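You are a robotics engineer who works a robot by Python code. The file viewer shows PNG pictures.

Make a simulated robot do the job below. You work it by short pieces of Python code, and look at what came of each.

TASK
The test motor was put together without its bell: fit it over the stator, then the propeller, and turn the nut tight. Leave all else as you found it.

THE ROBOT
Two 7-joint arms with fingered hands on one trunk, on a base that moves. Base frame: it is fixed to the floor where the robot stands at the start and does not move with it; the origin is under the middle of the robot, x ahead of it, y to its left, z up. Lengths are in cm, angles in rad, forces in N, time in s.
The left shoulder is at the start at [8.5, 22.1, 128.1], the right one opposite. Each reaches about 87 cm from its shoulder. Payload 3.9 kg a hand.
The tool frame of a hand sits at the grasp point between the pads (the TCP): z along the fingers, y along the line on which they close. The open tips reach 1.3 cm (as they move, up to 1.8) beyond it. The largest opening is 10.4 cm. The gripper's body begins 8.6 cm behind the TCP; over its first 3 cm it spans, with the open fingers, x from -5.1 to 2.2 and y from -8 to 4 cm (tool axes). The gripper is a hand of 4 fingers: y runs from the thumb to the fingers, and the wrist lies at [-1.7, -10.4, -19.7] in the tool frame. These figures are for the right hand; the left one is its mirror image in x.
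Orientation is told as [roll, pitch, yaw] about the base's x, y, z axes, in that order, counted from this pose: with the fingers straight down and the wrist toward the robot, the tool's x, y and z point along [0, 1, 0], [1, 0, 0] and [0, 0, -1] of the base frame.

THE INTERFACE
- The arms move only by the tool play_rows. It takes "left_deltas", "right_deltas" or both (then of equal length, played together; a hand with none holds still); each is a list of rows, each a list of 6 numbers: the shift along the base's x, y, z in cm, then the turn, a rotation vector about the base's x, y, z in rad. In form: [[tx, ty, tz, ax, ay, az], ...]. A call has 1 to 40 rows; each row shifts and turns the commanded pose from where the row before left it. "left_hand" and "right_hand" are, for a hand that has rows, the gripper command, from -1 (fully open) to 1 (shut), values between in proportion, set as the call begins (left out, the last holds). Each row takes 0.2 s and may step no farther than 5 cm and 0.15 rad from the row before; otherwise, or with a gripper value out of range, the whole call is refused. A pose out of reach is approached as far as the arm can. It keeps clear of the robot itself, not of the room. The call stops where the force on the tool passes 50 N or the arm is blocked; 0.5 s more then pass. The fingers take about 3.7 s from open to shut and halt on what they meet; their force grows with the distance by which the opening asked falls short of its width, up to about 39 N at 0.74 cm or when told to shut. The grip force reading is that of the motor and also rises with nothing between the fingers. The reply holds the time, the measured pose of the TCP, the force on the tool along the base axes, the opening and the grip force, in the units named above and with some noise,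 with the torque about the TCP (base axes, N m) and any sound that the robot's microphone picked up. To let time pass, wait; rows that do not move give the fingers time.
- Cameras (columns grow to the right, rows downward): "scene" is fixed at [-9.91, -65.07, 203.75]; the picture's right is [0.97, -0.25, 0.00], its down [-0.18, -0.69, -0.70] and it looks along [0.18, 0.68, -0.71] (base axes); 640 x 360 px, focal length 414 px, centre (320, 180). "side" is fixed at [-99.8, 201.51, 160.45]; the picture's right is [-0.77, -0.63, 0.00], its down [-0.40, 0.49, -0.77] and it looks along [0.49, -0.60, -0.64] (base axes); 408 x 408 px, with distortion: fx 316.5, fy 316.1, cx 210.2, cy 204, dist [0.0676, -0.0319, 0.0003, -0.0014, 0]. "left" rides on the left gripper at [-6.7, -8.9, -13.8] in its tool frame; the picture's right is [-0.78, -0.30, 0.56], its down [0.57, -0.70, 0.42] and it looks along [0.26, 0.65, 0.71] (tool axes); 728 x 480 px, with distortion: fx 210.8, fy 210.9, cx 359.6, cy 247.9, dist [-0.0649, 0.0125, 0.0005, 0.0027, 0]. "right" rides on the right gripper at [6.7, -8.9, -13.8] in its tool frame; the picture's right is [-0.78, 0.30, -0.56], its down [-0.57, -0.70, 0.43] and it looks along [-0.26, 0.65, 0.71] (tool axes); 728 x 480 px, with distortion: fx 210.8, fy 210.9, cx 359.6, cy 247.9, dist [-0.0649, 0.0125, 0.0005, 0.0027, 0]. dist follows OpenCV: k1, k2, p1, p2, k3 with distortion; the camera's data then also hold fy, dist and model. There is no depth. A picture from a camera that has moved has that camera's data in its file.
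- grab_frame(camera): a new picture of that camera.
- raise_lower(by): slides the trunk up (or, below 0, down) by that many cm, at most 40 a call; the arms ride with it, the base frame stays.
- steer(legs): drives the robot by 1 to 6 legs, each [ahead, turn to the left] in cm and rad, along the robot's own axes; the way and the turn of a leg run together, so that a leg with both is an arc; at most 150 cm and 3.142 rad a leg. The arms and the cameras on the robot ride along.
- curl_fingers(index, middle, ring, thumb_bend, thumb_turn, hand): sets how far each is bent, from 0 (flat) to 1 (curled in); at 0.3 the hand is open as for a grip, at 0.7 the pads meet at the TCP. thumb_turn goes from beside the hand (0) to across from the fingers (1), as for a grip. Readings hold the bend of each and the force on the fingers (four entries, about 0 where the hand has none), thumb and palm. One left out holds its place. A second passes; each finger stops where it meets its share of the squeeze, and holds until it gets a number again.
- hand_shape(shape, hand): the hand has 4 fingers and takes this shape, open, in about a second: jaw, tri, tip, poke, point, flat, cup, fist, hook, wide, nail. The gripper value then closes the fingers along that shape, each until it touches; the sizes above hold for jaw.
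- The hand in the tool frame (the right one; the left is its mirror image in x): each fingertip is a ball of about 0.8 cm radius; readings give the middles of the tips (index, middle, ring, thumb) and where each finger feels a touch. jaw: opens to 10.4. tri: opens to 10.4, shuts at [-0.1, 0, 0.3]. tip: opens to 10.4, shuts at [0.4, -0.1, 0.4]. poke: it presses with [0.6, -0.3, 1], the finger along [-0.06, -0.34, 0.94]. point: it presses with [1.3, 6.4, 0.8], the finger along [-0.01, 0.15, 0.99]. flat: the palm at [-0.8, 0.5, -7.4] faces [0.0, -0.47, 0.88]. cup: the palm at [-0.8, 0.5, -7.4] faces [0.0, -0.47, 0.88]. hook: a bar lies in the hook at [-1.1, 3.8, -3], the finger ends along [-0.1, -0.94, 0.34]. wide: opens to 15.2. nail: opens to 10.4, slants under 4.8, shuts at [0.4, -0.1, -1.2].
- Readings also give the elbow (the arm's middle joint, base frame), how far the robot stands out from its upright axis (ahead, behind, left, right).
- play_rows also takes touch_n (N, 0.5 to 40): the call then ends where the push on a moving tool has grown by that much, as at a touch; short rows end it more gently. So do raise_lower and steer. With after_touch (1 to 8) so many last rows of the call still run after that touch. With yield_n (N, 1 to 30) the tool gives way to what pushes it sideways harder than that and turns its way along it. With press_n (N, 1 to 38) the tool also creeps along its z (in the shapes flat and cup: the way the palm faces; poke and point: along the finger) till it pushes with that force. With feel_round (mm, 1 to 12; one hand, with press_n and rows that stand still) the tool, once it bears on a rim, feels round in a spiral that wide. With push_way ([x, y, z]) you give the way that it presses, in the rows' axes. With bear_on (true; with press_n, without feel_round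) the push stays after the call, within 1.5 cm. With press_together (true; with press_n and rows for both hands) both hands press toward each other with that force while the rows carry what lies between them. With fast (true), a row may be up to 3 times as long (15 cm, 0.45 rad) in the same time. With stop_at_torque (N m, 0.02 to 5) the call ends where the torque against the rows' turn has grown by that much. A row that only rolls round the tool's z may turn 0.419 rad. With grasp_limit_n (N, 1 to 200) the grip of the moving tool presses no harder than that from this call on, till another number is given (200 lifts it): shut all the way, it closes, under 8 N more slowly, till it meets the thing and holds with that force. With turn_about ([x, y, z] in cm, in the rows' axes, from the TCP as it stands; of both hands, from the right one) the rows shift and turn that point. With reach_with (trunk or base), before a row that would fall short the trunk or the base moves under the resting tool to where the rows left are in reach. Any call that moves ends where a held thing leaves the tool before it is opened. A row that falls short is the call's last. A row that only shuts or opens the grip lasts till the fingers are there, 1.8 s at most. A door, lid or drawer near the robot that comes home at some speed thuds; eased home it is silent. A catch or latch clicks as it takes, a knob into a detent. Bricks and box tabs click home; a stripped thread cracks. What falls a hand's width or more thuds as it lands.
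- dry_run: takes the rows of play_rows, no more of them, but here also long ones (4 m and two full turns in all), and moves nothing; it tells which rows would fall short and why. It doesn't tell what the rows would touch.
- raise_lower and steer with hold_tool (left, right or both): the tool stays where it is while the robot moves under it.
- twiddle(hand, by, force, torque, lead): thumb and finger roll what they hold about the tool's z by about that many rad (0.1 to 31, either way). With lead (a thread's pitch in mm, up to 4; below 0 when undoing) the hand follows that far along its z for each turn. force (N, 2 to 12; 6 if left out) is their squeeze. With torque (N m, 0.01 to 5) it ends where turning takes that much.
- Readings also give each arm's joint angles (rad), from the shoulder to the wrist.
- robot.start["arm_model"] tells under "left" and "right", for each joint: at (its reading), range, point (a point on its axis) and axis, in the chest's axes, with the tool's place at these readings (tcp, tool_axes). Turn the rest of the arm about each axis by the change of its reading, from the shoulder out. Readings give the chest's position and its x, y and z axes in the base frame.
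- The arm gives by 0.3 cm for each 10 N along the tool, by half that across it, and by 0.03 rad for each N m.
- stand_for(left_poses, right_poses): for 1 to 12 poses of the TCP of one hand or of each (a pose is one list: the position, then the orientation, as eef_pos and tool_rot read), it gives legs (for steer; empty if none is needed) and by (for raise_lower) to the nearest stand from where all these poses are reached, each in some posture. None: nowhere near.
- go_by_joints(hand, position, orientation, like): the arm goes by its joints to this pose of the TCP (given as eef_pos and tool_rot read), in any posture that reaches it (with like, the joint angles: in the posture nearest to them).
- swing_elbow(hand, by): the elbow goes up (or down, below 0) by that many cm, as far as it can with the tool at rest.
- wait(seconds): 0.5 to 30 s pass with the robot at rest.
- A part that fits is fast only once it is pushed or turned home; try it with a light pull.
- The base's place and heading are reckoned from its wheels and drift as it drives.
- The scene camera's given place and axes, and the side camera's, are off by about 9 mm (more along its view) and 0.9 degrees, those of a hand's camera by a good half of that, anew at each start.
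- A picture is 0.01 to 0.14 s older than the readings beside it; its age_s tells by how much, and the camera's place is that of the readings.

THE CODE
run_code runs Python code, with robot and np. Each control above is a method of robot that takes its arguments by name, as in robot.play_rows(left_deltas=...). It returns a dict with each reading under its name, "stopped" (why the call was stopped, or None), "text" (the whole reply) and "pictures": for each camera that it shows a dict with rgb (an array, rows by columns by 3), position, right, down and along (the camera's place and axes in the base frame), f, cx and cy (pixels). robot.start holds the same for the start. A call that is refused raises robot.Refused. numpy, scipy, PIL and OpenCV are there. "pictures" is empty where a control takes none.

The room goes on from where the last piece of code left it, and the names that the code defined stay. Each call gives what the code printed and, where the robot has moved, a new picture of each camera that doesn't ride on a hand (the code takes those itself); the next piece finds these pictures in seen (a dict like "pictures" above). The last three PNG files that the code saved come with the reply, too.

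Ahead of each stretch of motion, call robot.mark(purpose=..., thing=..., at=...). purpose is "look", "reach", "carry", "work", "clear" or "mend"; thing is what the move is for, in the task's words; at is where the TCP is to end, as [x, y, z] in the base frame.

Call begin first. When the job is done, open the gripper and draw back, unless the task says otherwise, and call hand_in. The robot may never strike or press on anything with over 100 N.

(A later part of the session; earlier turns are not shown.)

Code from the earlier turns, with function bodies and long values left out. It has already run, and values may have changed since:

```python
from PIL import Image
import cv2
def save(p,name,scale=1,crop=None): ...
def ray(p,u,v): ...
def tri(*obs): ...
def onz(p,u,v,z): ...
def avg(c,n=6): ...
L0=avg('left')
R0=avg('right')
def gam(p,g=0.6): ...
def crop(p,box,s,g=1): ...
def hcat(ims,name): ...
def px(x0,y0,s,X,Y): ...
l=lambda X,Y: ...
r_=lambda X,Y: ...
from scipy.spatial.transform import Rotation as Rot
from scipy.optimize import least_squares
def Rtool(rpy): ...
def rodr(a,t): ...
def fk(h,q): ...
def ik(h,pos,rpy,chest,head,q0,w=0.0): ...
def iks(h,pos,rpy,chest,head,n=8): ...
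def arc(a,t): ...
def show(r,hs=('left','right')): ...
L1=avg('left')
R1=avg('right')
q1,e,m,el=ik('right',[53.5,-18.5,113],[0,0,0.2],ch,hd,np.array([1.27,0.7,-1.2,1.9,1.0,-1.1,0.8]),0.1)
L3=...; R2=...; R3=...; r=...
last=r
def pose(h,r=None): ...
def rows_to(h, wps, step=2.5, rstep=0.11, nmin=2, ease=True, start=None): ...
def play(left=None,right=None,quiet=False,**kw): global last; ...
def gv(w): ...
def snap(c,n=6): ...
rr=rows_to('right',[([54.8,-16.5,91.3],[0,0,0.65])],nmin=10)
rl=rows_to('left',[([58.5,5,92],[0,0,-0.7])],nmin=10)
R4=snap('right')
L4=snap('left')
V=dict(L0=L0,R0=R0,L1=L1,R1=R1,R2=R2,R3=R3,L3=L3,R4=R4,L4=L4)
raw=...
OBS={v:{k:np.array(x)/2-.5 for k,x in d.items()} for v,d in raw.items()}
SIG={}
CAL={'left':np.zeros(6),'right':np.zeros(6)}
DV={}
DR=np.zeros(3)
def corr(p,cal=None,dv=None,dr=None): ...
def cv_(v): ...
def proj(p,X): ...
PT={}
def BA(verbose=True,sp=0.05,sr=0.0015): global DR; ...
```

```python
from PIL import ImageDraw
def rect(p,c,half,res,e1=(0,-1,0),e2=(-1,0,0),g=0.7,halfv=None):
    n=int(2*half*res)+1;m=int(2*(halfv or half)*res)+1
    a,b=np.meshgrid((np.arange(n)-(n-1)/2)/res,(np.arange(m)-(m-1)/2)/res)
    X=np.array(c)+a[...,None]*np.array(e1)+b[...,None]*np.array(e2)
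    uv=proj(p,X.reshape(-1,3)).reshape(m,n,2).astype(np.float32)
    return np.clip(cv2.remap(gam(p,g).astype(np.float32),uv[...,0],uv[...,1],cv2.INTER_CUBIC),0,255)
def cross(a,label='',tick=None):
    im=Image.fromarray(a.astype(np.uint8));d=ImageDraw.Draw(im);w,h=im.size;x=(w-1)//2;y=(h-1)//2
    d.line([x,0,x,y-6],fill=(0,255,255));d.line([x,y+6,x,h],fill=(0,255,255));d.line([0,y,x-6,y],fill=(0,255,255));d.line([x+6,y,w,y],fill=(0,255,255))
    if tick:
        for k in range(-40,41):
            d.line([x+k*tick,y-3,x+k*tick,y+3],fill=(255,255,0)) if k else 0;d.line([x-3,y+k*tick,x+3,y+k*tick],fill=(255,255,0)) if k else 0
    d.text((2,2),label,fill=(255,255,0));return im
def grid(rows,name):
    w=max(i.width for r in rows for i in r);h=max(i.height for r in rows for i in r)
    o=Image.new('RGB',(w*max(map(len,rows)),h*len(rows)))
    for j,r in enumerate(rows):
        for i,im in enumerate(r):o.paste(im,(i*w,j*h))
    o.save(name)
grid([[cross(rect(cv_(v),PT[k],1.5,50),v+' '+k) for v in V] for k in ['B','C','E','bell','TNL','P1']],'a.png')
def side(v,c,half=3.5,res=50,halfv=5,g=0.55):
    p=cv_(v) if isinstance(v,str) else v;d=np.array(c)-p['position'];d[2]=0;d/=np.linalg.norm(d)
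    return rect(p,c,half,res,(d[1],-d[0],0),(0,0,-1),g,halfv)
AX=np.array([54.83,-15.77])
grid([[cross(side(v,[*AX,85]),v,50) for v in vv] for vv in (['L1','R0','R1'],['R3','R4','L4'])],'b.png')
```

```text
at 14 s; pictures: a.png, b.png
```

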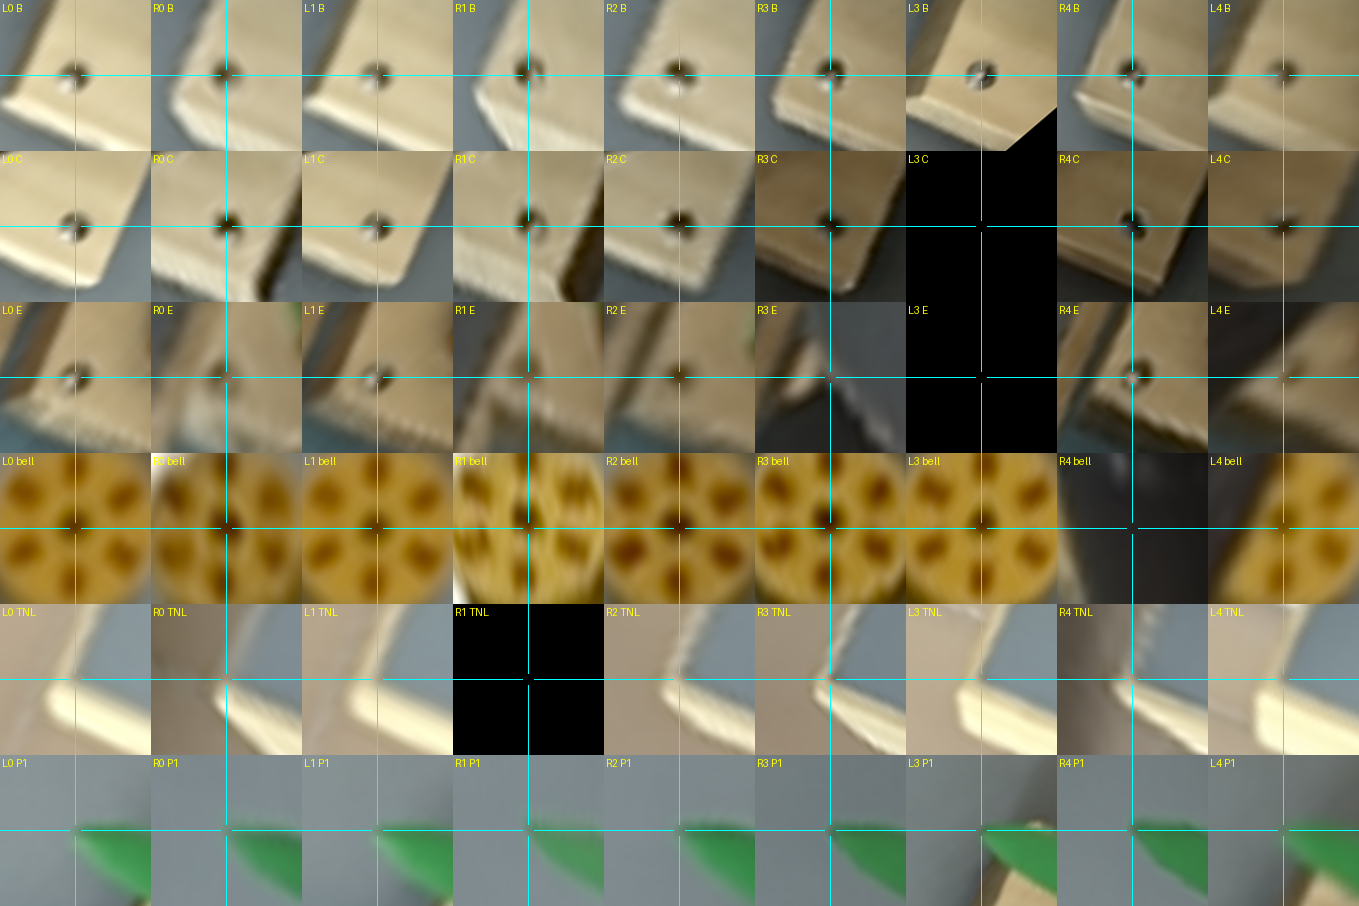

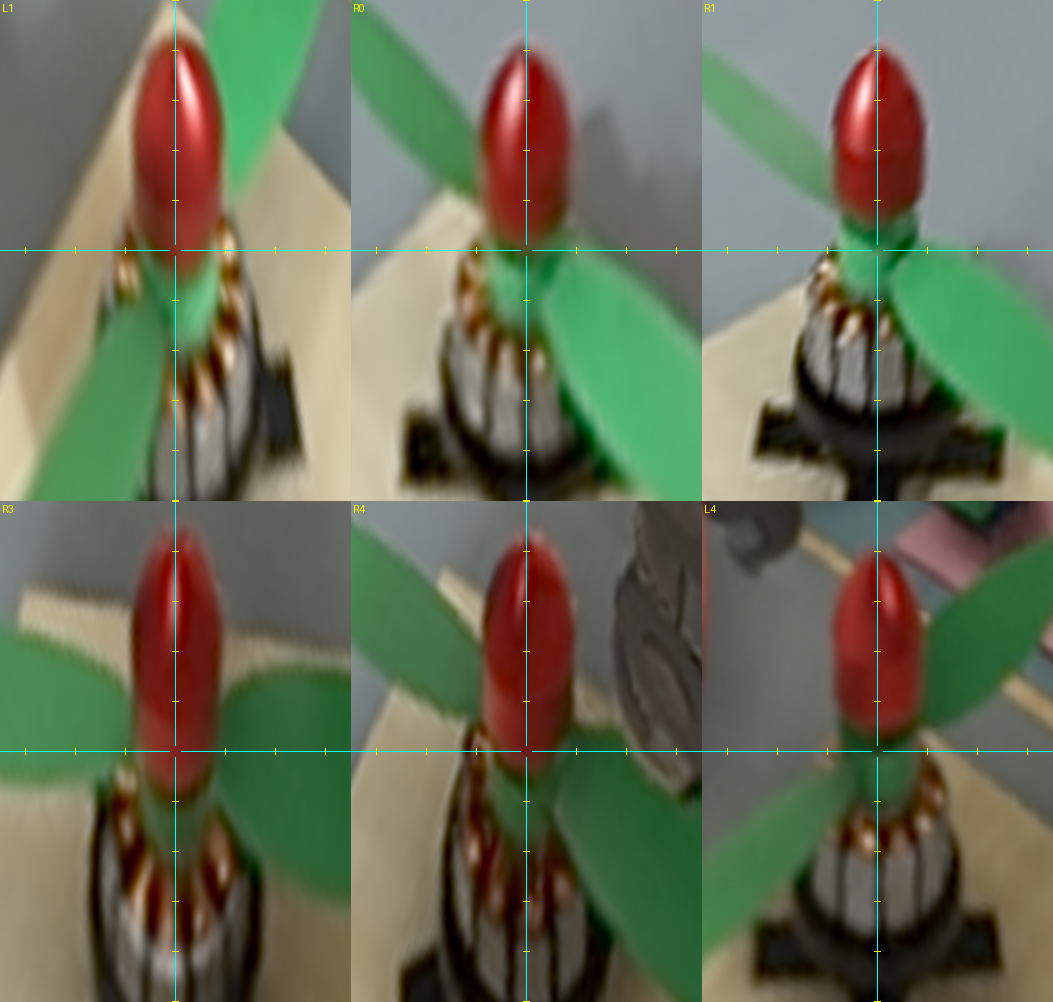

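```python
def tips(h,st=None):
    st=st or last;p,r=pose(h,st);return p+np.array(st[h+'_fingertips'])@Rtool(r).T
def look(p,c,half,res,g=0.55):
    d=np.array(c)-p['position'];d/=np.linalg.norm(d);e1=np.cross(d,[0,0,1.]);e1/=np.linalg.norm(e1);e2=np.cross(d,e1)
    im=Image.fromarray(rect(p,c,half,res,e1,e2,g).astype(np.uint8));D=np.linalg.norm(np.array(c)-p['position'])
    def to(X):
        X=np.atleast_2d(X)-p['position'];z=X@d
        return np.stack([X@e1/z*D*res+(im.width-1)/2,X@e2/z*D*res+(im.height-1)/2],1),D*res/z
    def back(x,y): return proj(p,np.array(c)+(x-(im.width-1)/2)/res*e1+(y-(im.height-1)/2)/res*e2)[0]
    return im,to,back
def balls(im,to,X,rad=0.8,col=(0,255,255)):
    d=ImageDraw.Draw(im);uv,s=to(X)
    for (u,v),k in zip(uv,s): d.ellipse([u-k*rad,v-k*rad,u+k*rad,v+k*rad],outline=col)
def ring(im,to,c,rad,col=(255,255,0),Rm=np.eye(3)):
    t=np.linspace(0,2*np.pi,49);X=np.array(c)+rad*np.stack([np.cos(t),np.sin(t),0*t],1)@Rm.T
    ImageDraw.Draw(im).line([tuple(x) for x in to(X)[0]],fill=col)
ims=[]
for v,h in [('L4','right'),('R4','right'),('R4','left'),('L4','left')]:
    T=tips(h);im,to,bk=look(cv_(v),T[[0,3]].mean(0),5 if h=='right' else 8,70 if h=='right' else 43.7,0.45);balls(im,to,T);ims.append(im)
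grid([ims[:2],ims[2:]],'a.png')
```

```text
at 14 s; pictures: a.png
```

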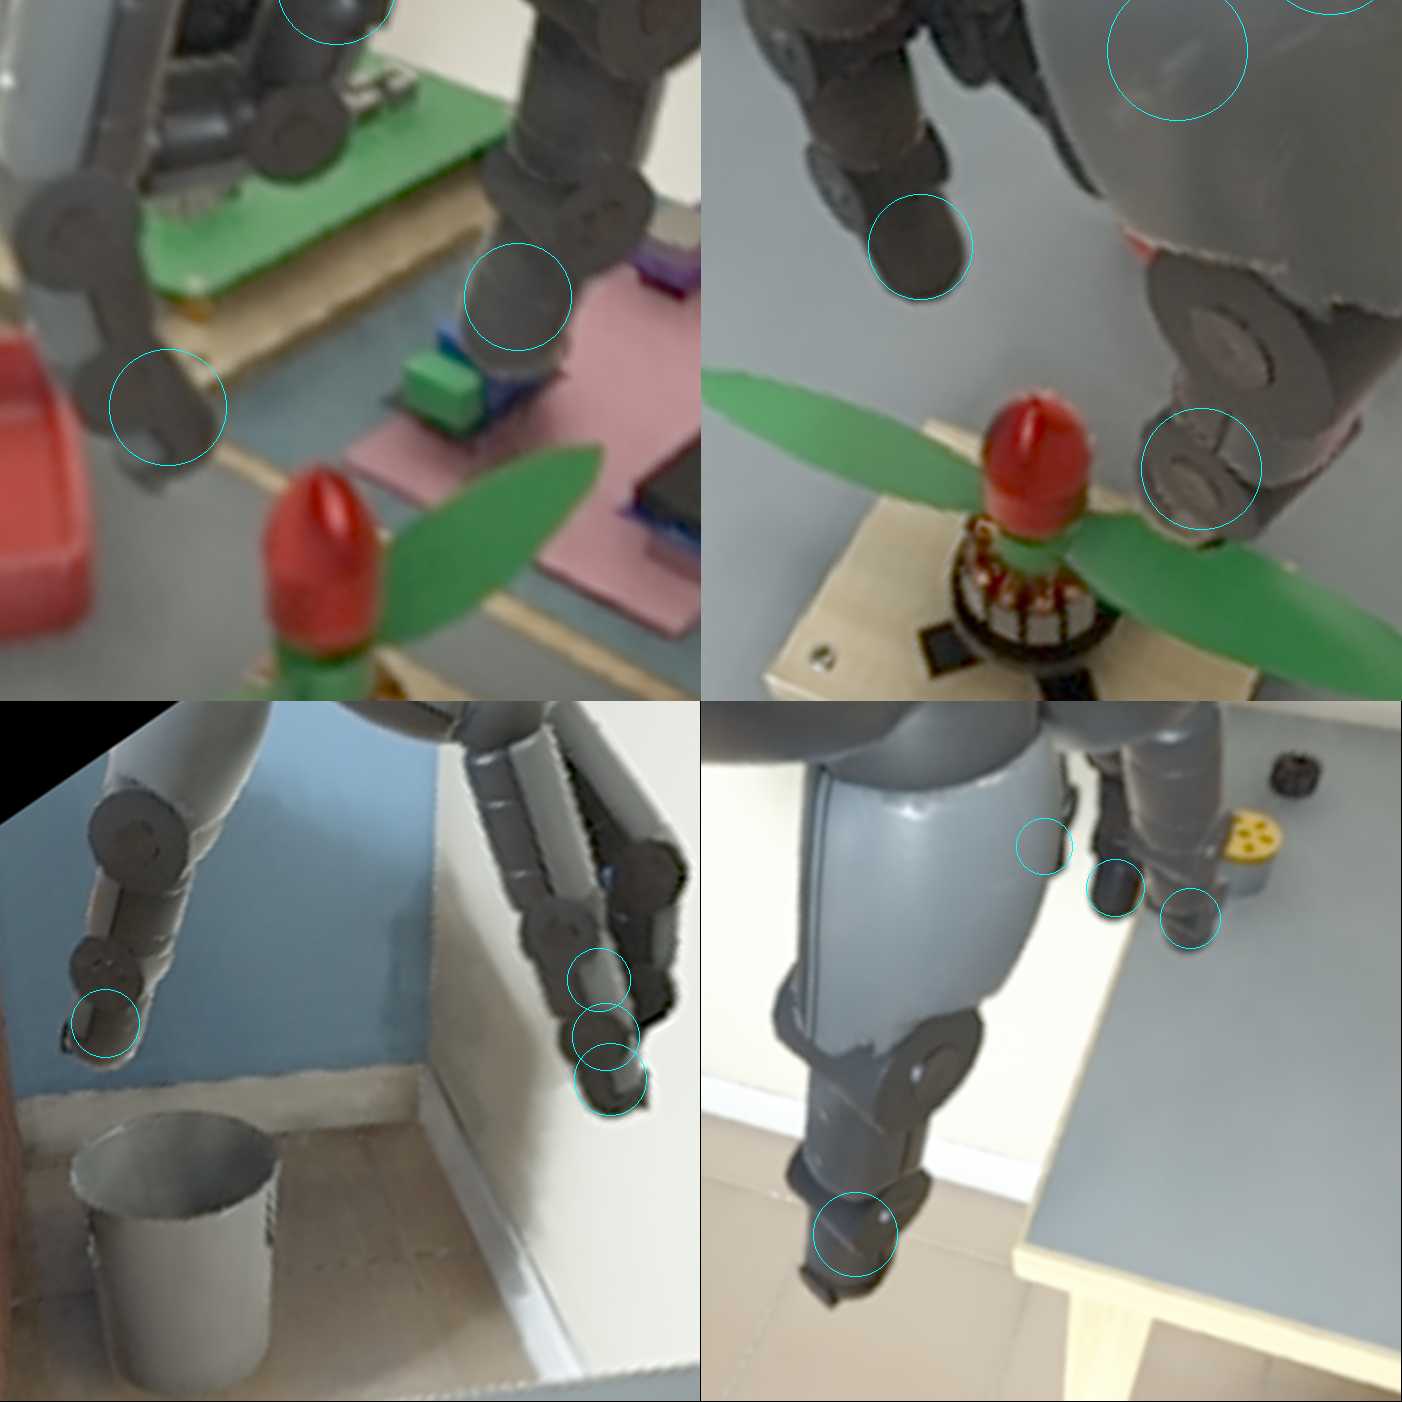

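```python
AX=np.array([54.84,-15.80])
def tcp_for(c,off,rpy): return np.array(c,float)-Rtool(rpy)@np.array(off,float)
g=tcp_for([*AX,86.98],[0.37,-0.12,0.37],[0,0,0.645]);print(g)
robot.mark(purpose='reach',thing='nut',at=g.tolist())
play(right=rows_to('right',[(g+[0,0,2],[0,0,0.645]),(g,[0,0,0.645])],step=0.9),right_hand=gv(3.0))
V['R5']=snap('right');V['L5']=snap('left')
def two(vs,c,half=4,res=85,hs=('right',),rings=(),name='a.png',g=0.5):
    ims=[]
    for v in vs:
        im,to,bk=look(cv_(v),c,half,res,g)
        for h in hs: balls(im,to,tips(h,V[v]['st'])[[0,3] if V[v]['st'][h+'_shape'] in('tip','nail') else [0,1,3]])
        for cc,rad in rings: ring(im,to,cc,rad)
        ImageDraw.Draw(im).text((3,3),v,fill=(255,255,0));ims.append(im)
    grid([ims[i:i+2] for i in range(0,len(ims),2)],name)
two(['L5','R5'],[*AX,86.5],rings=[([*AX,86.1],0.9)])
```

```text
[ 55.158 -16.024  87.35 ]
t 15.8 stopped: None
  right {'eef_pos': [55.28, -16.15, 87.23], 'tool_rot': [-0.001, 0.007, 0.646], 'wrist_force': [1.2, 1.1, 0.9], 'moment': [0.0, 0.03, 0.01], 'gripper_width': 3.05, 'gripper_force': 0.1, 'shape': 'tip', 'bend': [0.59, 0.93, 0.95, 0.58, 1.0], 'finger forces': [0.0, 0.0, 0.0, 0.1, 0.0, 0.0], 'fingertips': [[0.87, 2.18, 0.41], [-1.11, -0.26, -4.56], [-3.04, -0.74, -5.34], [0.01, -2.34, 0.22]], 'joint angles': [1.323, 0.745, -1.257, 1.798, 1.288, -0.911, 0.314], 'elbow': [19.66, -44.79, 107.56]}
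   {"right joints allow a turn about the tool's z of": [2.967, -1.571], 'trunk travel left (down, up)': [-53.7, 40.3], 'robot x, y, heading': [-0.13, -0.27, -0.407], 'chest position': [0.09, -0.01, 108.74]}
at 16 s; pictures: scene, side, a.png
```

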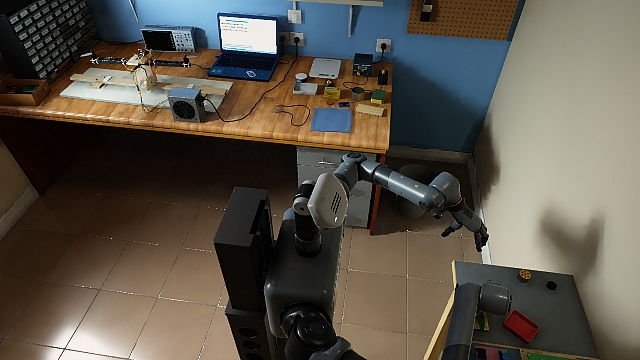

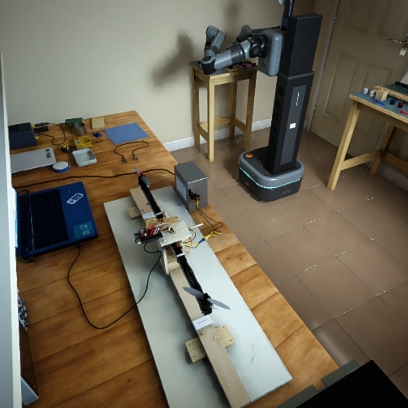

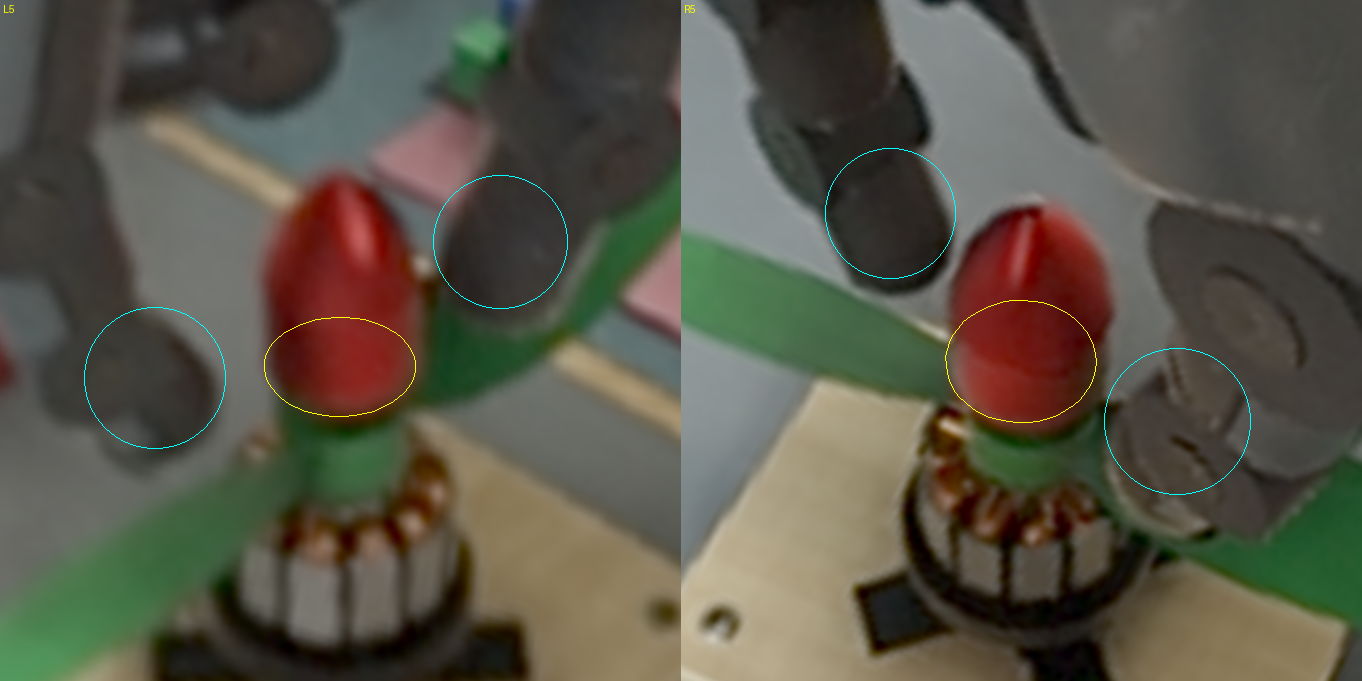

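```python
for i in range(4):
    p=robot.grab_frame(camera='right')['pictures']['right'];print(p['position'],p['along'],p['right'],p['age_s'])
L0['st']=R0['st']=robot.start
for v in V:
    p=V[v]
    if 'st' in p:
        h=p['cam'];o,r=pose(h,p['st']);Rm=Rtool(r)
        print(v,Rm.T@(p['position']-o),Rm.T@p['right'],Rm.T@p['along'])
def patches(vs,ks,name='b.png',half=1.0,res=100):
    grid([[cross(rect(cv_(v),PT[k],half,res,g=0.6),v+' '+k,res/5) for k in ks] for v in vs],name)
patches(['R4','R5','L4','L5'],['B','C','E','TNL','P1','P2'])
print(last['text'])
```

```text
[ 43.95 -16.08 101.1 ] [ 0.675  0.177 -0.717] [ 0.706 -0.44   0.556] 0.032
[ 43.95 -16.08 101.1 ] [ 0.675  0.177 -0.717] [ 0.706 -0.44   0.556] 0.032
[ 43.95 -16.08 101.1 ] [ 0.675  0.177 -0.717] [ 0.706 -0.44   0.556] 0.032
[ 43.95 -16.08 101.1 ] [ 0.675  0.177 -0.717] [ 0.706 -0.44   0.556] 0.032
L0 [ -6.777  -8.871 -13.818] [-0.777 -0.296  0.556] [0.263 0.649 0.713]
R0 [  6.759  -8.917 -13.841] [-0.776  0.297 -0.556] [-0.265  0.647  0.715]
R2 [  6.825  -8.923 -13.977] [-0.777  0.297 -0.555] [-0.263  0.649  0.714]
R3 [  6.843  -8.919 -13.807] [-0.776  0.295 -0.557] [-0.265  0.649  0.713]
L3 [ -6.753  -8.852 -13.726] [-0.776 -0.297  0.557] [0.264 0.649 0.713]
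R4 [  6.736  -8.889 -13.908] [-0.775  0.298 -0.557] [-0.264  0.648  0.714]
L4 [ -6.813  -8.995 -13.609] [-0.776 -0.296  0.557] [0.265 0.648 0.714]
R5 [  6.863  -9.102 -13.813] [-0.777  0.295 -0.557] [-0.264  0.65   0.712]
L5 [ -6.841  -8.981 -13.595] [-0.776 -0.295  0.558] [0.267 0.647 0.714]
t: 15.8
left_eef_pos: [58.69, 4.98, 92.03]
left_tool_rot: [-0.002, -0.001, -0.698]
left_wrist_force: [0.1, -0.3, 0.4]
left_moment: [-0.01, 0.0, 0.0]
left_gripper_width: 10.35
left_gripper_force: 0.1
left_shape: jaw
left_bend: [0.3, 0.3, 0.3, 0.3, 0.98]
left_finger forces: [0.1, 0.0, 0.0, 0.1, 0.0, 0.1]
left_fingertips: [[-1.24, 5.82, 0.27], [1.12, 5.93, 0.41], [3.51, 5.93, -0.01], [-0.05, -5.9, 0.02]]
left_joint angles: [0.19, 1.251, -0.065, 2.297, 1.105, -1.299, 0.508]
left_elbow: [32.12, 39.99, 100.51]
right_eef_pos: [55.28, -16.15, 87.23]
right_tool_rot: [-0.001, 0.007, 0.646]
right_wrist_force: [1.2, 1.1, 0.9]
right_moment: [0.0, 0.03, 0.01]
right_gripper_width: 3.05
right_gripper_force: 0.1
right_shape: tip
right_bend: [0.59, 0.93, 0.95, 0.58, 1.0]
right_finger forces: [0.0, 0.0, 0.0, 0.1, 0.0, 0.0]
right_fingertips: [[0.87, 2.18, 0.41], [-1.11, -0.26, -4.56], [-3.04, -0.74, -5.34], [0.01, -2.34, 0.22]]
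right_joint angles: [1.323, 0.745, -1.257, 1.798, 1.288, -0.911, 0.314]
right_elbow: [19.66, -44.79, 107.56]
right joints allow a turn about the tool's z of: [2.967, -1.571]
trunk travel left (down, up): [-53.7, 40.3]
robot x, y, heading: [-0.13, -0.27, -0.407]
stands out: [62.9, 24.2, 57.2, 38.9]
chest position: [0.09, -0.01, 108.74]
chest axes: [[0.9168, -0.3994, -0.0002], [0.3994, 0.9168, -0.0001], [0.0003, 0.0, 1.0]]
at 16 s; pictures: b.png
```

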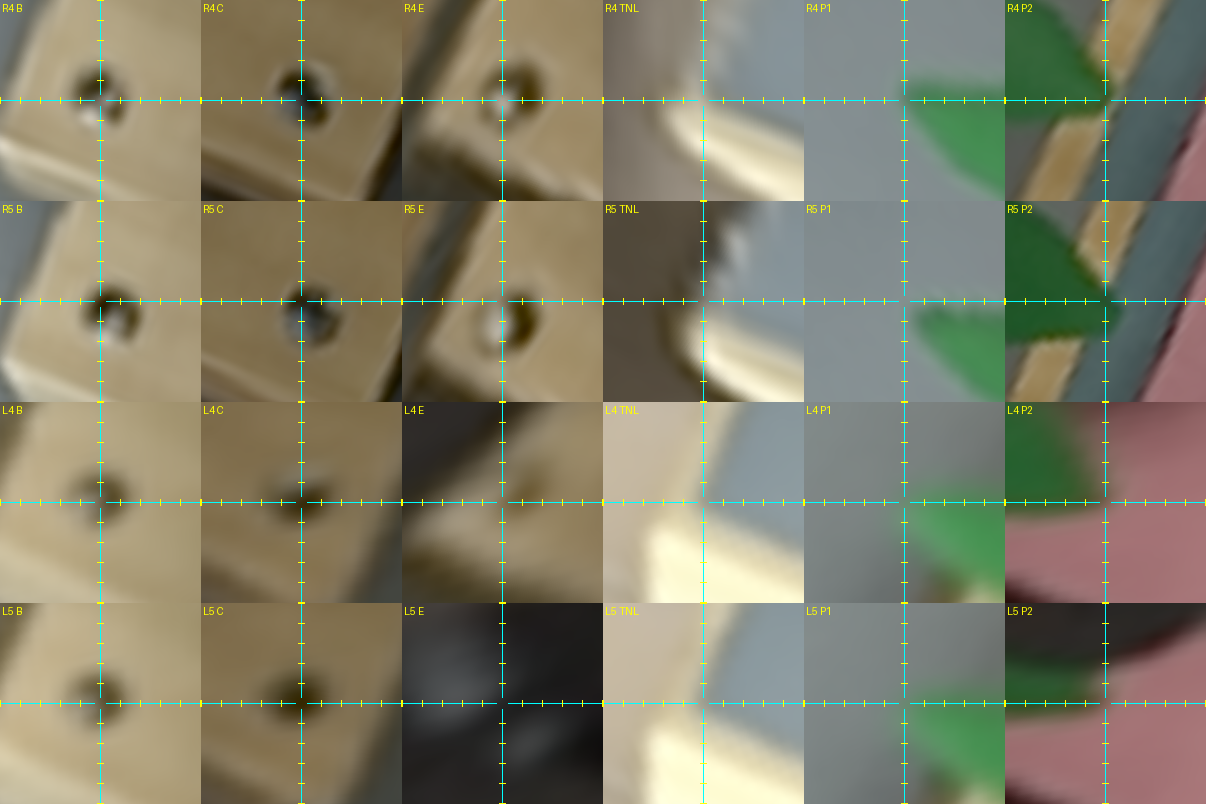

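```python
def addobs(v,d,res=100):
    # d: name -> offset in the rectified patch (px right, px down)
    p=cv_(v);OBS.setdefault(v,{})
    for k,(a,b) in d.items(): OBS[v][k]=proj(p,PT[k]+np.array([-b,-a,0])/res)[0]
addobs('R5',dict(B=(11,14),C=(10,16),E=(1,20),P1=(11,13),P2=(14,12)))
robot.mark(purpose='work',thing='nut',at=[55.2,-16.05,88.0])
last=robot.twiddle(hand='right',by=-6.28,lead=-1.0,force=7)
print(last['text'])
V['R6']=snap('right');V['L6']=snap('left')
two(['L6','R6'],[*AX,86.5],rings=[([*AX,86.1],0.9)])
grid([[cross(side(v,[*AX,86],2.5,90,4),v,45) for v in ['L4','L5','L6']]],'b.png')
```

```text
t: 58.7
left_eef_pos: [58.68, 4.88, 92.0]
left_tool_rot: [-0.001, 0.002, -0.704]
left_wrist_force: [-0.7, 0.0, -0.1]
left_mean force: [-0.04, 0.4, -0.09]
left_moment: [0.0, -0.01, -0.01]
left_gripper_width: 10.35
left_gripper_force: 0.1
left_shape: jaw
left_bend: [0.3, 0.3, 0.3, 0.3, 0.98]
left_finger forces: [0.0, 0.0, 0.1, 0.1, 0.0, 0.0]
left_fingertips: [[-1.24, 5.82, 0.27], [1.12, 5.93, 0.41], [3.51, 5.93, -0.01], [-0.05, -5.9, 0.02]]
left_joint angles: [0.197, 1.25, -0.07, 2.293, 1.11, -1.297, 0.501]
left_elbow: [32.16, 39.91, 100.21]
right_eef_pos: [53.39, -17.01, 87.25]
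right_tool_rot: [-0.011, -0.001, -1.213]
right_wrist_force: [-0.9, -8.2, -2.5]
right_mean force: [1.26, -7.54, -0.28]
right_moment: [-0.01, 0.01, -0.11]
right_gripper_width: 0.73
right_gripper_force: 33.4
right_shape: tip
right_bend: [0.72, 0.95, 0.98, 0.77, 1.0]
right_finger forces: [0.0, 0.1, 0.0, 0.0, 0.0, 0.1]
right_fingertips: [[0.71, 0.48, 0.02], [-1.11, -0.24, -5.05], [-3.0, -0.69, -5.98], [-0.34, 0.77, -0.4]]
right_joint angles: [1.33, 0.314, -1.246, 1.613, 0.843, -2.026, 2.199]
right_elbow: [25.9, -34.14, 103.91]
trunk travel left (down, up): [-54.0, 40.0]
robot x, y, heading: [-0.13, -0.27, -0.405]
stands out: [60.0, 24.3, 57.1, 29.7]
chest position: [0.12, -0.11, 108.61]
chest axes: [[0.9176, -0.3974, -0.0012], [0.3974, 0.9176, 0.0008], [0.0008, -0.0012, 1.0]]
fingers rolled: -3.892
strokes: 4
stopped: the grip shut on nothing
at 59 s; pictures: scene, side, a.png, b.png
```

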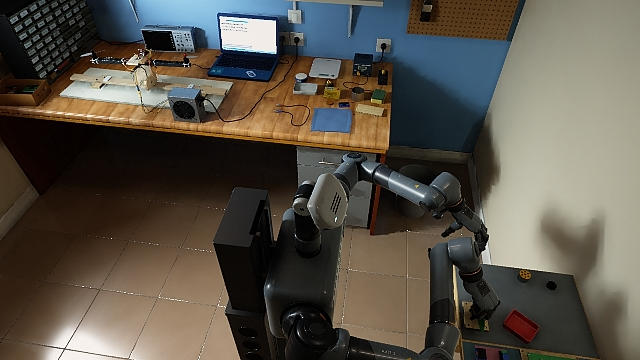

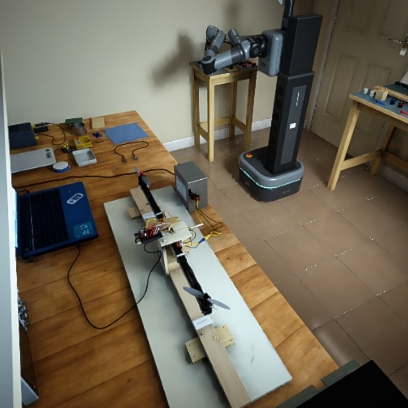

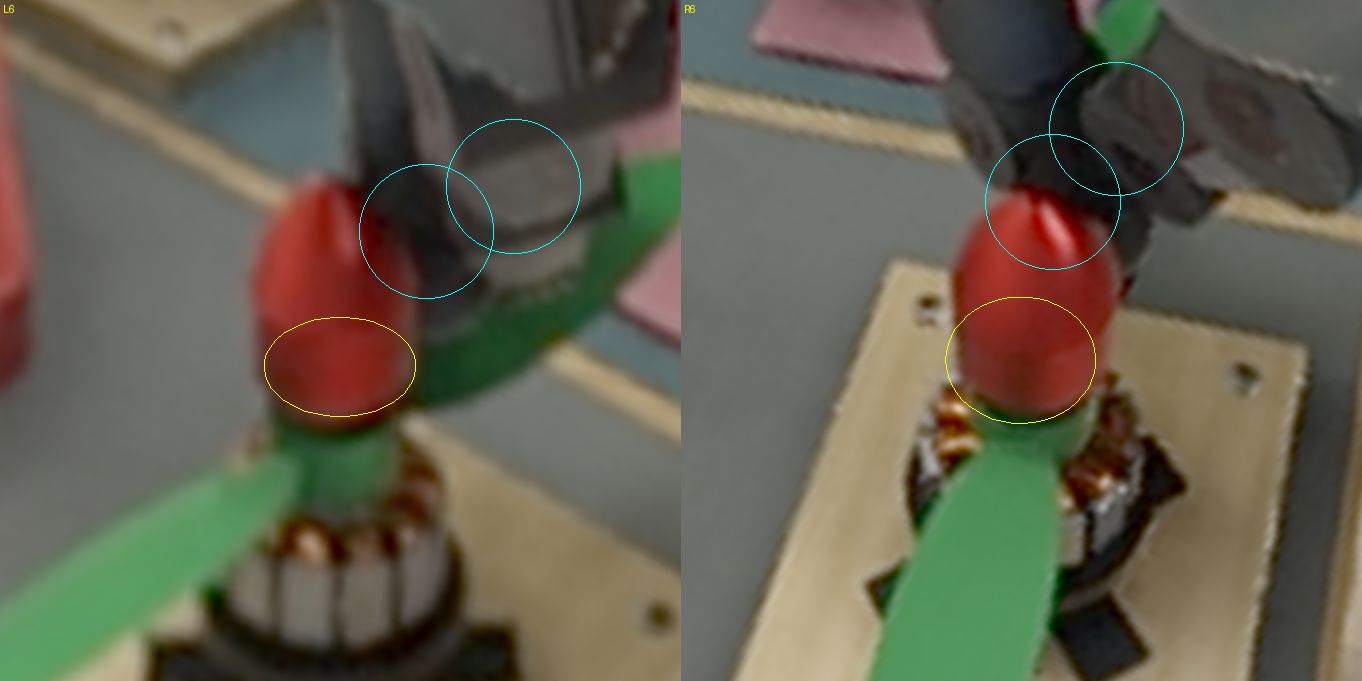

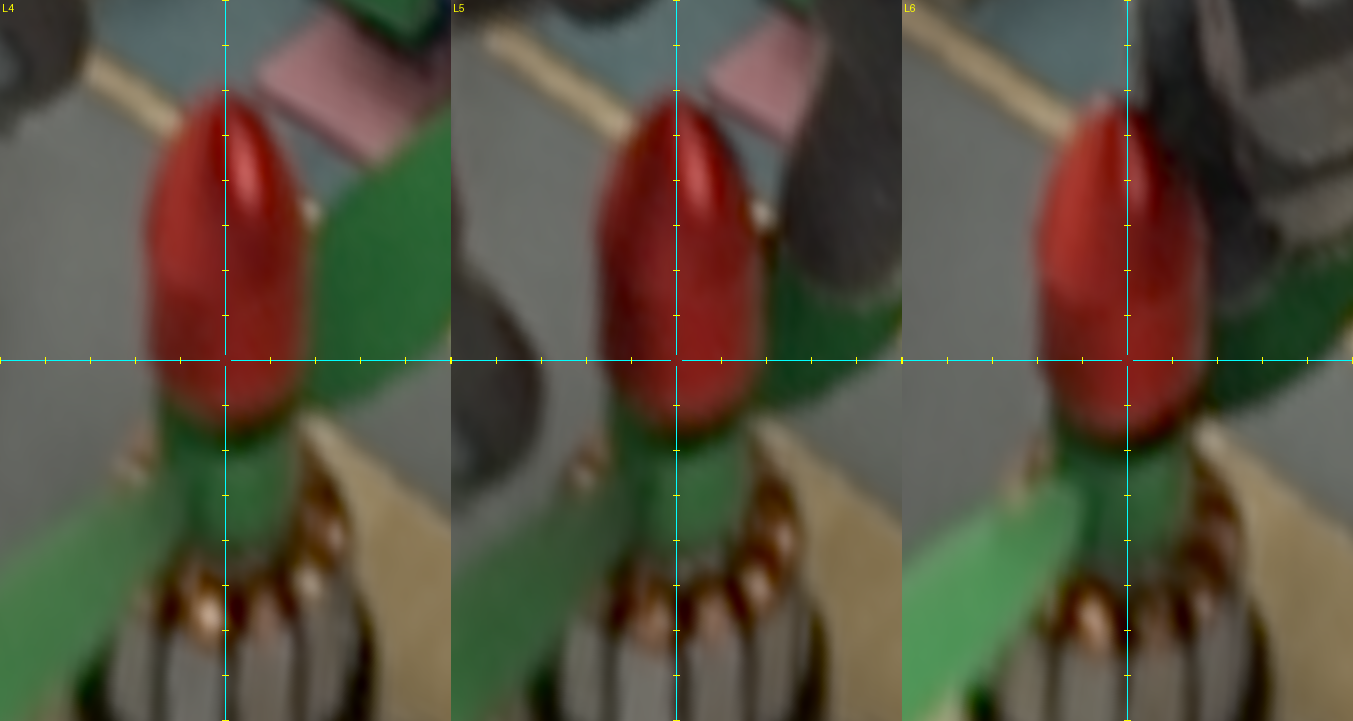

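```python
print(tips('right'))
print(robot.dry_run(right_deltas=[[0,0,0,0,0,0]])['text'])
p0,r0=pose('right')
first=rows_to('right',[([54.9,-15.7,87.5],[0,0,-0.42])],step=100,rstep=10,nmin=1)
print(robot.dry_run(right_deltas=first+[[0,0,0,0,0,0.3]]*12)['text'])
q=np.array(last['right_joint angles'])
for yaw in np.arange(-0.9,3.1,0.3):
    q,e,m,el=ik('right',[54.84,-15.8,87.3],[0,0,yaw],np.array([0.05,0,108.6]),-0.409,q,0.02);print(round(yaw,2),q,round(e,2),round(m,2),el.round(0))
save(V['L6'],'l.png',2);save(V['R6'],'r.png',2)
```

```text
[[ 54.223 -17.211  87.223]
 [ 52.317 -17.15   92.312]
 [ 50.398 -17.386  93.262]
 [ 53.345 -17.848  87.654]]
every row is in reach
right fingertips at the last pose, as now bent (base frame): [[54.1, -16.7, 87.3], [52.3, -16.9, 92.2], [50.3, -17.0, 93.2], [53.3, -17.4, 87.6]]
right hand would fall short: row 11, 12, 13 (row 11: joint 6 at its end (1 is at the shoulder); short by 0.1 cm and 0.14 rad; no clear posture reaches the last pose from here; it does with the base 10.0 cm ahead and 0.0 to the left; it does with the tool turned by [0.017, -0.524, 0.0] rad about the base axes; with reach_with the robot looks for a place from which the rows are in reach)
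right fingertips at the last pose, as now bent (base frame): [[54.6, -16.0, 87.5], [54.9, -14.2, 92.4], [55.4, -12.3, 93.4], [54.1, -15.1, 87.8]]
-0.9 [ 1.398  0.408 -1.333  1.695  0.847 -1.794  1.993] 0.0 0.21 [ 25. -36. 106.]
-0.6 [ 1.408  0.527 -1.375  1.809  0.822 -1.588  1.778] 0.0 0.42 [ 24. -39. 107.]
-0.3 [ 1.43   0.639 -1.419  1.884  0.833 -1.352  1.547] 0.0 0.63 [ 22. -42. 109.]
-0.0 [ 1.402  0.717 -1.403  1.911  0.871 -1.146  1.246] 0.0 0.6 [ 21. -43. 109.]
0.3 [ 1.364  0.76  -1.352  1.895  1.001 -0.984  0.869] 0.0 0.62 [ 20. -45. 108.]
0.6 [ 1.329  0.762 -1.275  1.836  1.237 -0.906  0.41 ] 0.0 0.68 [ 19. -45. 108.]
0.9 [ 1.304  0.72  -1.183  1.724  1.514 -0.947 -0.084] 0.0 0.79 [ 20. -44. 107.]
1.2 [ 1.325  0.651 -1.134  1.564  1.765 -1.066 -0.534] 0.0 0.94 [ 21. -43. 107.]
1.5 [ 1.348  0.543 -1.083  1.367  1.91  -1.263 -0.913] 0.0 0.74 [ 23. -40. 107.]
1.8 [ 1.401  0.417 -1.065  1.144  1.99  -1.474 -1.246] 0.0 0.53 [ 25. -37. 107.]
2.1 [ 1.492  0.273 -1.1    0.882  2.045 -1.674 -1.577] 0.0 0.33 [ 27. -32. 109.]
2.4 [ 1.604  0.048 -1.129  0.495  2.015 -1.887 -1.963] 0.0 0.12 [ 29. -25. 110.]
2.7 [ 1.651 -0.061 -1.156  0.366  1.934 -2.007 -2.268] 1.04 0.0 [ 29. -22. 110.]
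3.0 [ 1.746 -0.084 -1.56   0.39   2.224 -2.007 -2.562] 1.78 0.0 [ 29. -20. 111.]
at 59 s; pictures: scene, side, l.png, r.png
```

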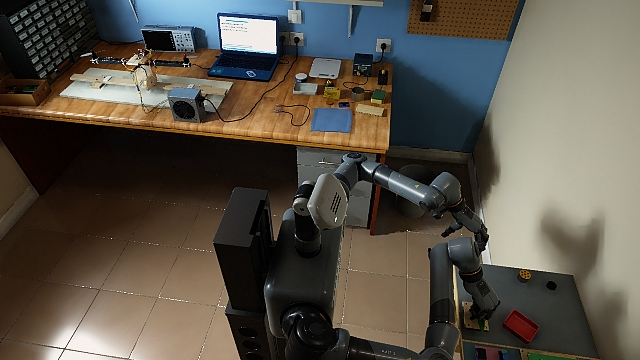

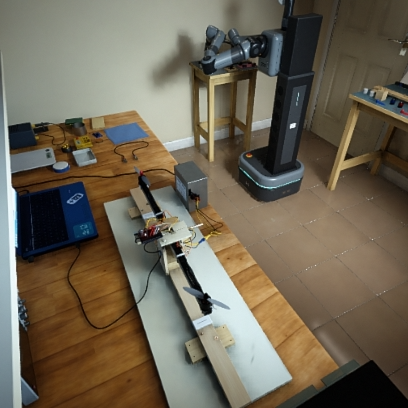

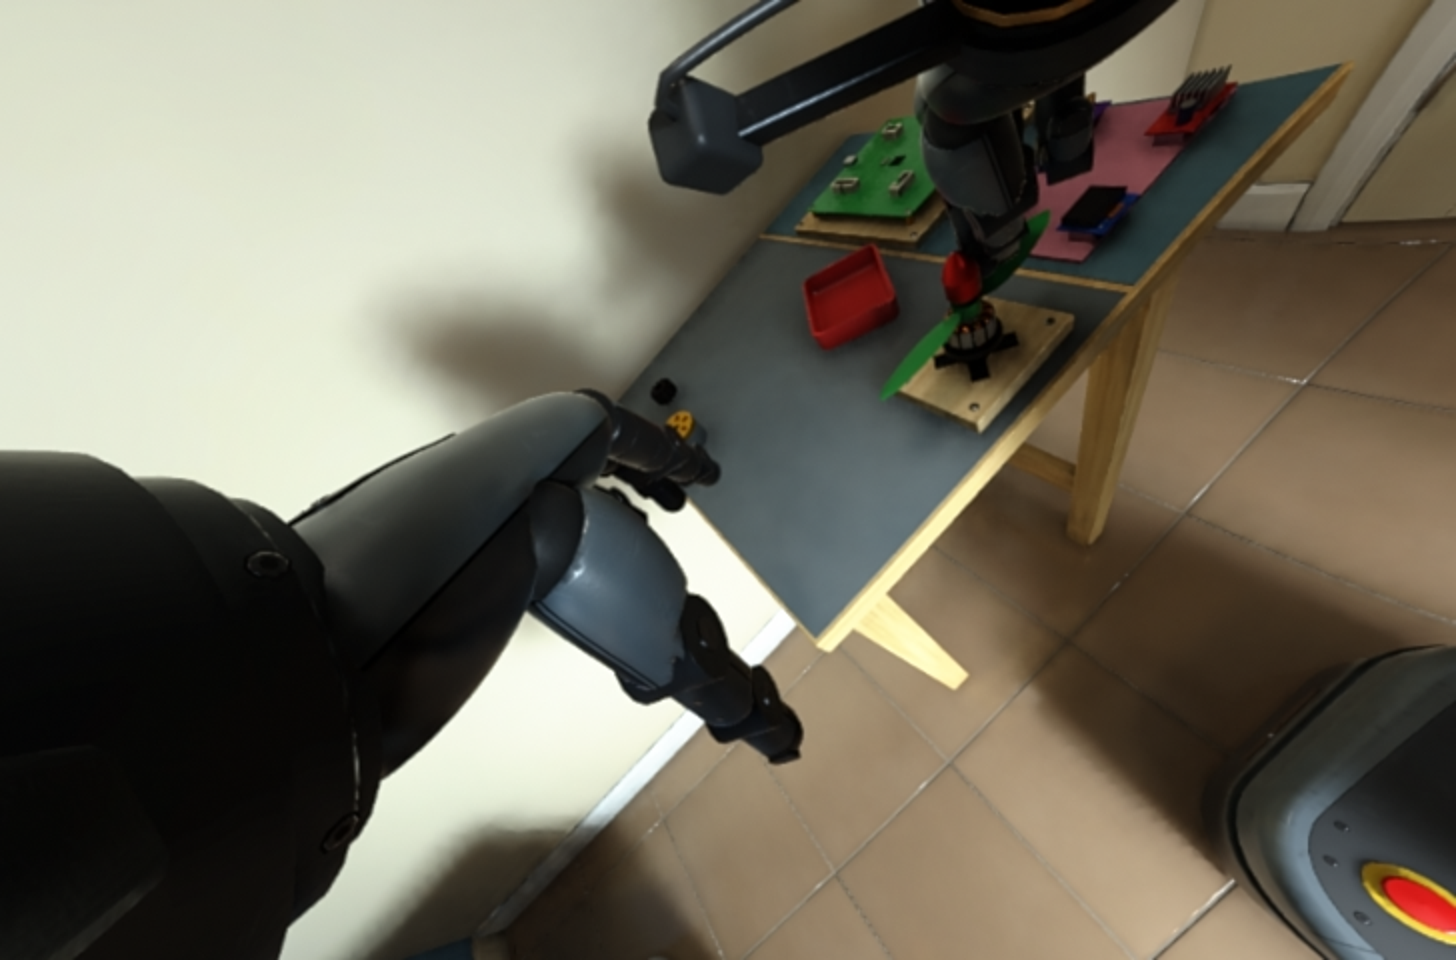

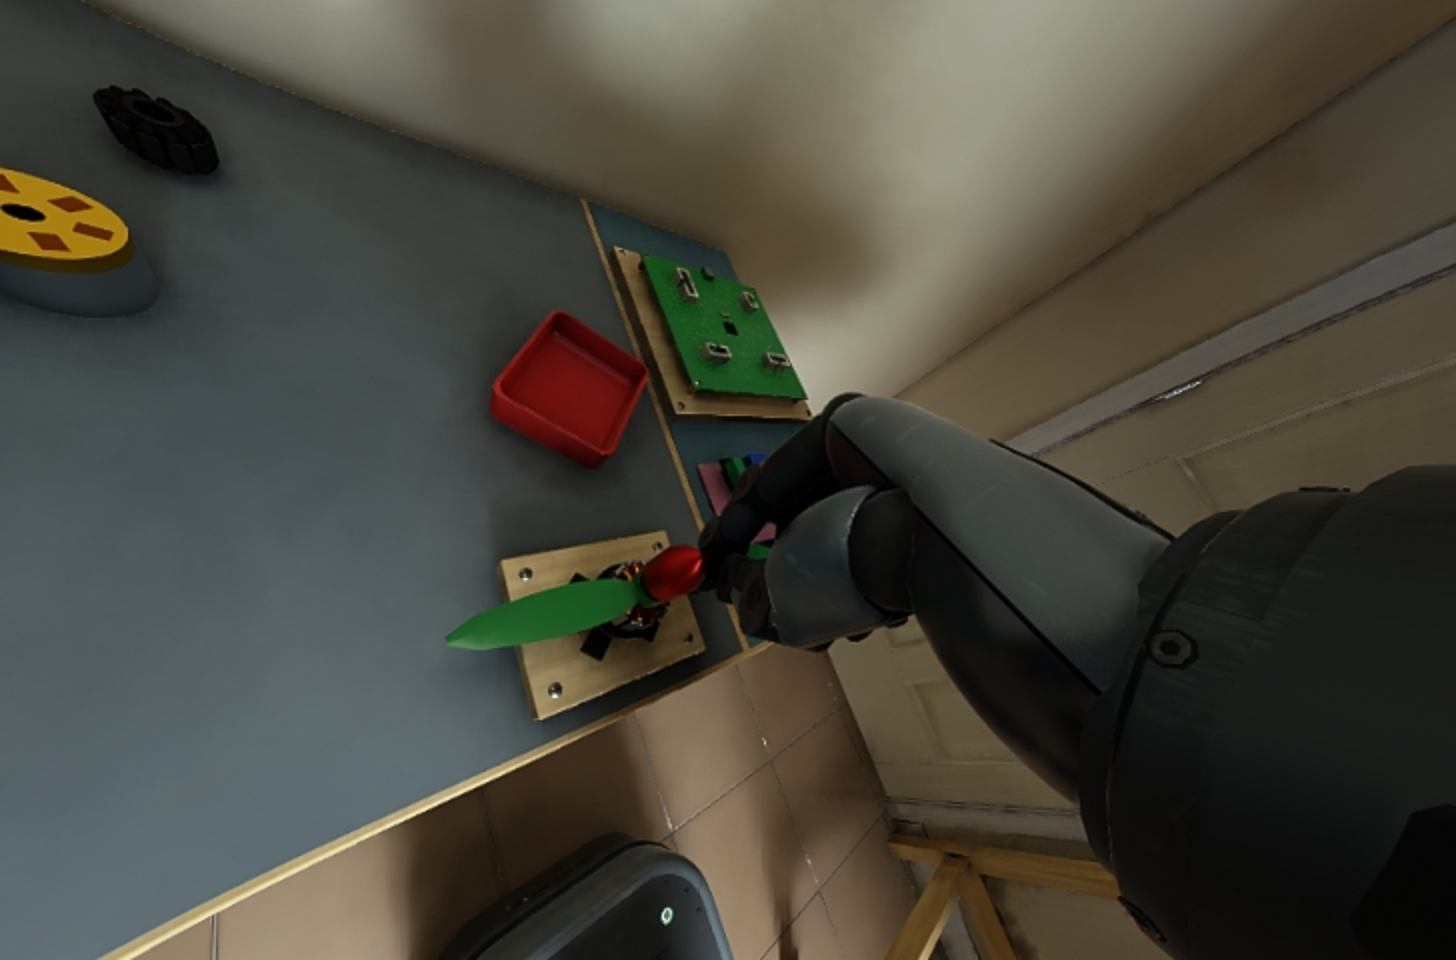

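```python
OBS['R6']={k:np.array(x)/2-.5 for k,x in dict(A=(525.5,574),B=(555.5,690),C=(688,638),D=(657,547),E=(681,406),P1=(444,642),bell=(23,212)).items()}
OBS['L6']={k:np.array(x)/2-.5 for k,x in dict(B=(974,407.5),C=(1050.5,321),TNL=(815,638),P1=(882,399.5),P2=(1049,211)).items()}
SIG[('R6','bell')]=1.5
robot.mark(purpose='mend',thing='nut',at=[54.85,-15.8,87.6])
rows=[[0]*6]+rows_to('right',[([54.85,-15.8,87.6],[0,0,-0.45])],start=(np.array([53.33,-16.6,87.25]),np.array([0,0,-1.213])))
play(right=rows,right_hand=gv(4.0))
if not last['stopped']:
    last=robot.hand_shape(shape='tri',hand='right');show(last,['right'])
V['R7']=snap('right');V['L7']=snap('left')
BA(sp=0.08,sr=0.0015)
two(['L7','R7'],[*AX,86.5],half=7,res=48,rings=[([*AX,86.1],0.9)])
patches(['R5','R6','R7','L6','L7'],['A','B','C','E','TNL','P1','P2'])
```

```text
t 62.9 stopped: None
  right {'eef_pos': [54.87, -15.86, 87.57], 'tool_rot': [-0.013, -0.003, -0.451], 'wrist_force': [0.6, -0.5, -1.2], 'moment': [0.02, 0.03, -0.02], 'gripper_width': 4.18, 'gripper_force': 0.1, 'shape': 'tip', 'bend': [0.55, 0.93, 0.95, 0.54, 1.0], 'finger forces': [0.0, 0.0, 0.0, 0.1, 0.0, 0.1], 'fingertips': [[0.87, 2.69, 0.44], [-1.04, -0.4, -4.56], [-3.02, -0.68, -5.46], [-0.01, -2.94, 0.34]], 'joint angles': [1.391, 0.567, -1.37, 1.843, 0.799, -1.506, 1.642], 'elbow': [23.33, -40.21, 107.66]}
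   {"right joints allow a turn about the tool's z of": [1.92, -2.793], 'trunk travel left (down, up)': [-54.1, 39.9], 'robot x, y, heading': [-0.12, -0.27, -0.405], 'chest position': [0.08, 0.03, 108.93]}
t 63.8 stopped: None
  right {'eef_pos': [54.88, -15.69, 87.44], 'tool_rot': [-0.008, -0.004, -0.444], 'wrist_force': [-0.1, 0.3, -0.2], 'moment': [0.0, -0.01, 0.0], 'gripper_width': 9.97, 'gripper_force': 0.1, 'shape': 'tri', 'bend': [0.33, 0.35, 0.95, 0.34, 0.98], 'finger forces': [0.0, 0.0, 0.1, 0.0, 0.1, 0.1], 'fingertips': [[1.22, 5.5, 0.38], [-1.12, 5.37, 0.38], [-3.02, -0.68, -5.46], [0.03, -6.07, 0.18]], 'joint angles': [1.388, 0.571, -1.37, 1.845, 0.796, -1.496, 1.639], 'elbow': [23.07, -40.39, 107.4]}
   {'trunk travel left (down, up)': [-54.1, 39.9], 'robot x, y, heading': [-0.12, -0.27, -0.405], 'chest position': [0.12, 0.06, 108.92]}
L0 [-0.017  0.042 -0.049  0.001  0.001 -0.   ] {'B': (0.1, -0.5)} rms 0.21
R0 [ 0.014 -0.04   0.077 -0.    -0.001 -0.   ] {'TNL': (-0.6, -0.1)} rms 0.22
L1 [ 0.046  0.007  0.019 -0.    -0.001  0.001] {} rms 0.13
R1 [-0.008  0.038  0.032  0.001 -0.    -0.   ] {'C': (-0.8, 0.1)} rms 0.29
R2 [ 0.001 -0.031 -0.028 -0.001  0.     0.001] {'C': (0.8, -0.3), 'E': (-0.6, -0.1), 'P1': (-0.6, -0.0)} rms 0.34
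R3 [-0.056  0.019  0.05   0.    -0.     0.   ] {'bell': (0.5, -0.1)} rms 0.2
L3 [-0.08   0.01  -0.018  0.001  0.    -0.   ] {} rms 0.23
R4 [-0.013 -0.032 -0.091 -0.     0.    -0.   ] {'E': (0.0, -0.5)} rms 0.27
L4 [ 0.032  0.007  0.026  0.    -0.    -0.   ] {'B': (0.5, -0.1), 'P1': (-0.6, -0.0)} rms 0.3
R5 [ 0.078  0.056  0.001 -0.    -0.001 -0.   ] {} rms 0.21
R6 [ 0.034  0.001 -0.049  0.001  0.    -0.   ] {'bell': (-0.1, 0.6)} rms 0.27
L6 [-0.032 -0.084  0.025 -0.001  0.001  0.   ] {'P1': (-0.5, 0.2)} rms 0.29
{'left': array([-0.178,  0.072, -0.063,  0.002,  0.005, -0.002]), 'right': array([ 0.129, -0.048,  0.261,  0.004,  0.011,  0.002])} [-0.125  0.065  0.005]
sd [0.192 0.161 0.226 0.003 0.003 0.003 0.178 0.144 0.217 0.002 0.002 0.002 0.091 0.128 0.002]
A [ 58.66 -13.69  80.67] [0.12 0.26 0.73]
B [ 53.84 -11.46  81.03] [0.06 0.06 0.3 ]
C [ 50.92 -18.03  81.07] [0.07 0.07 0.3 ]
E [ 62.38 -29.37  80.8 ] [0.09 0.09 0.31]
P1 [57.85 -8.83 85.31] [0.06 0.06 0.3 ]
P2 [ 51.76 -22.78  85.3 ] [0.07 0.07 0.3 ]
TFL [ 95.01 -10.85  79.93] [0.2  0.14 0.34]
TNL [59.11  5.21 79.82] [0.08 0.08 0.32]
bell [77.95 -7.48 82.32] [0.12 0.1  0.32]
at 64 s; pictures: scene, side, a.png, b.png
```

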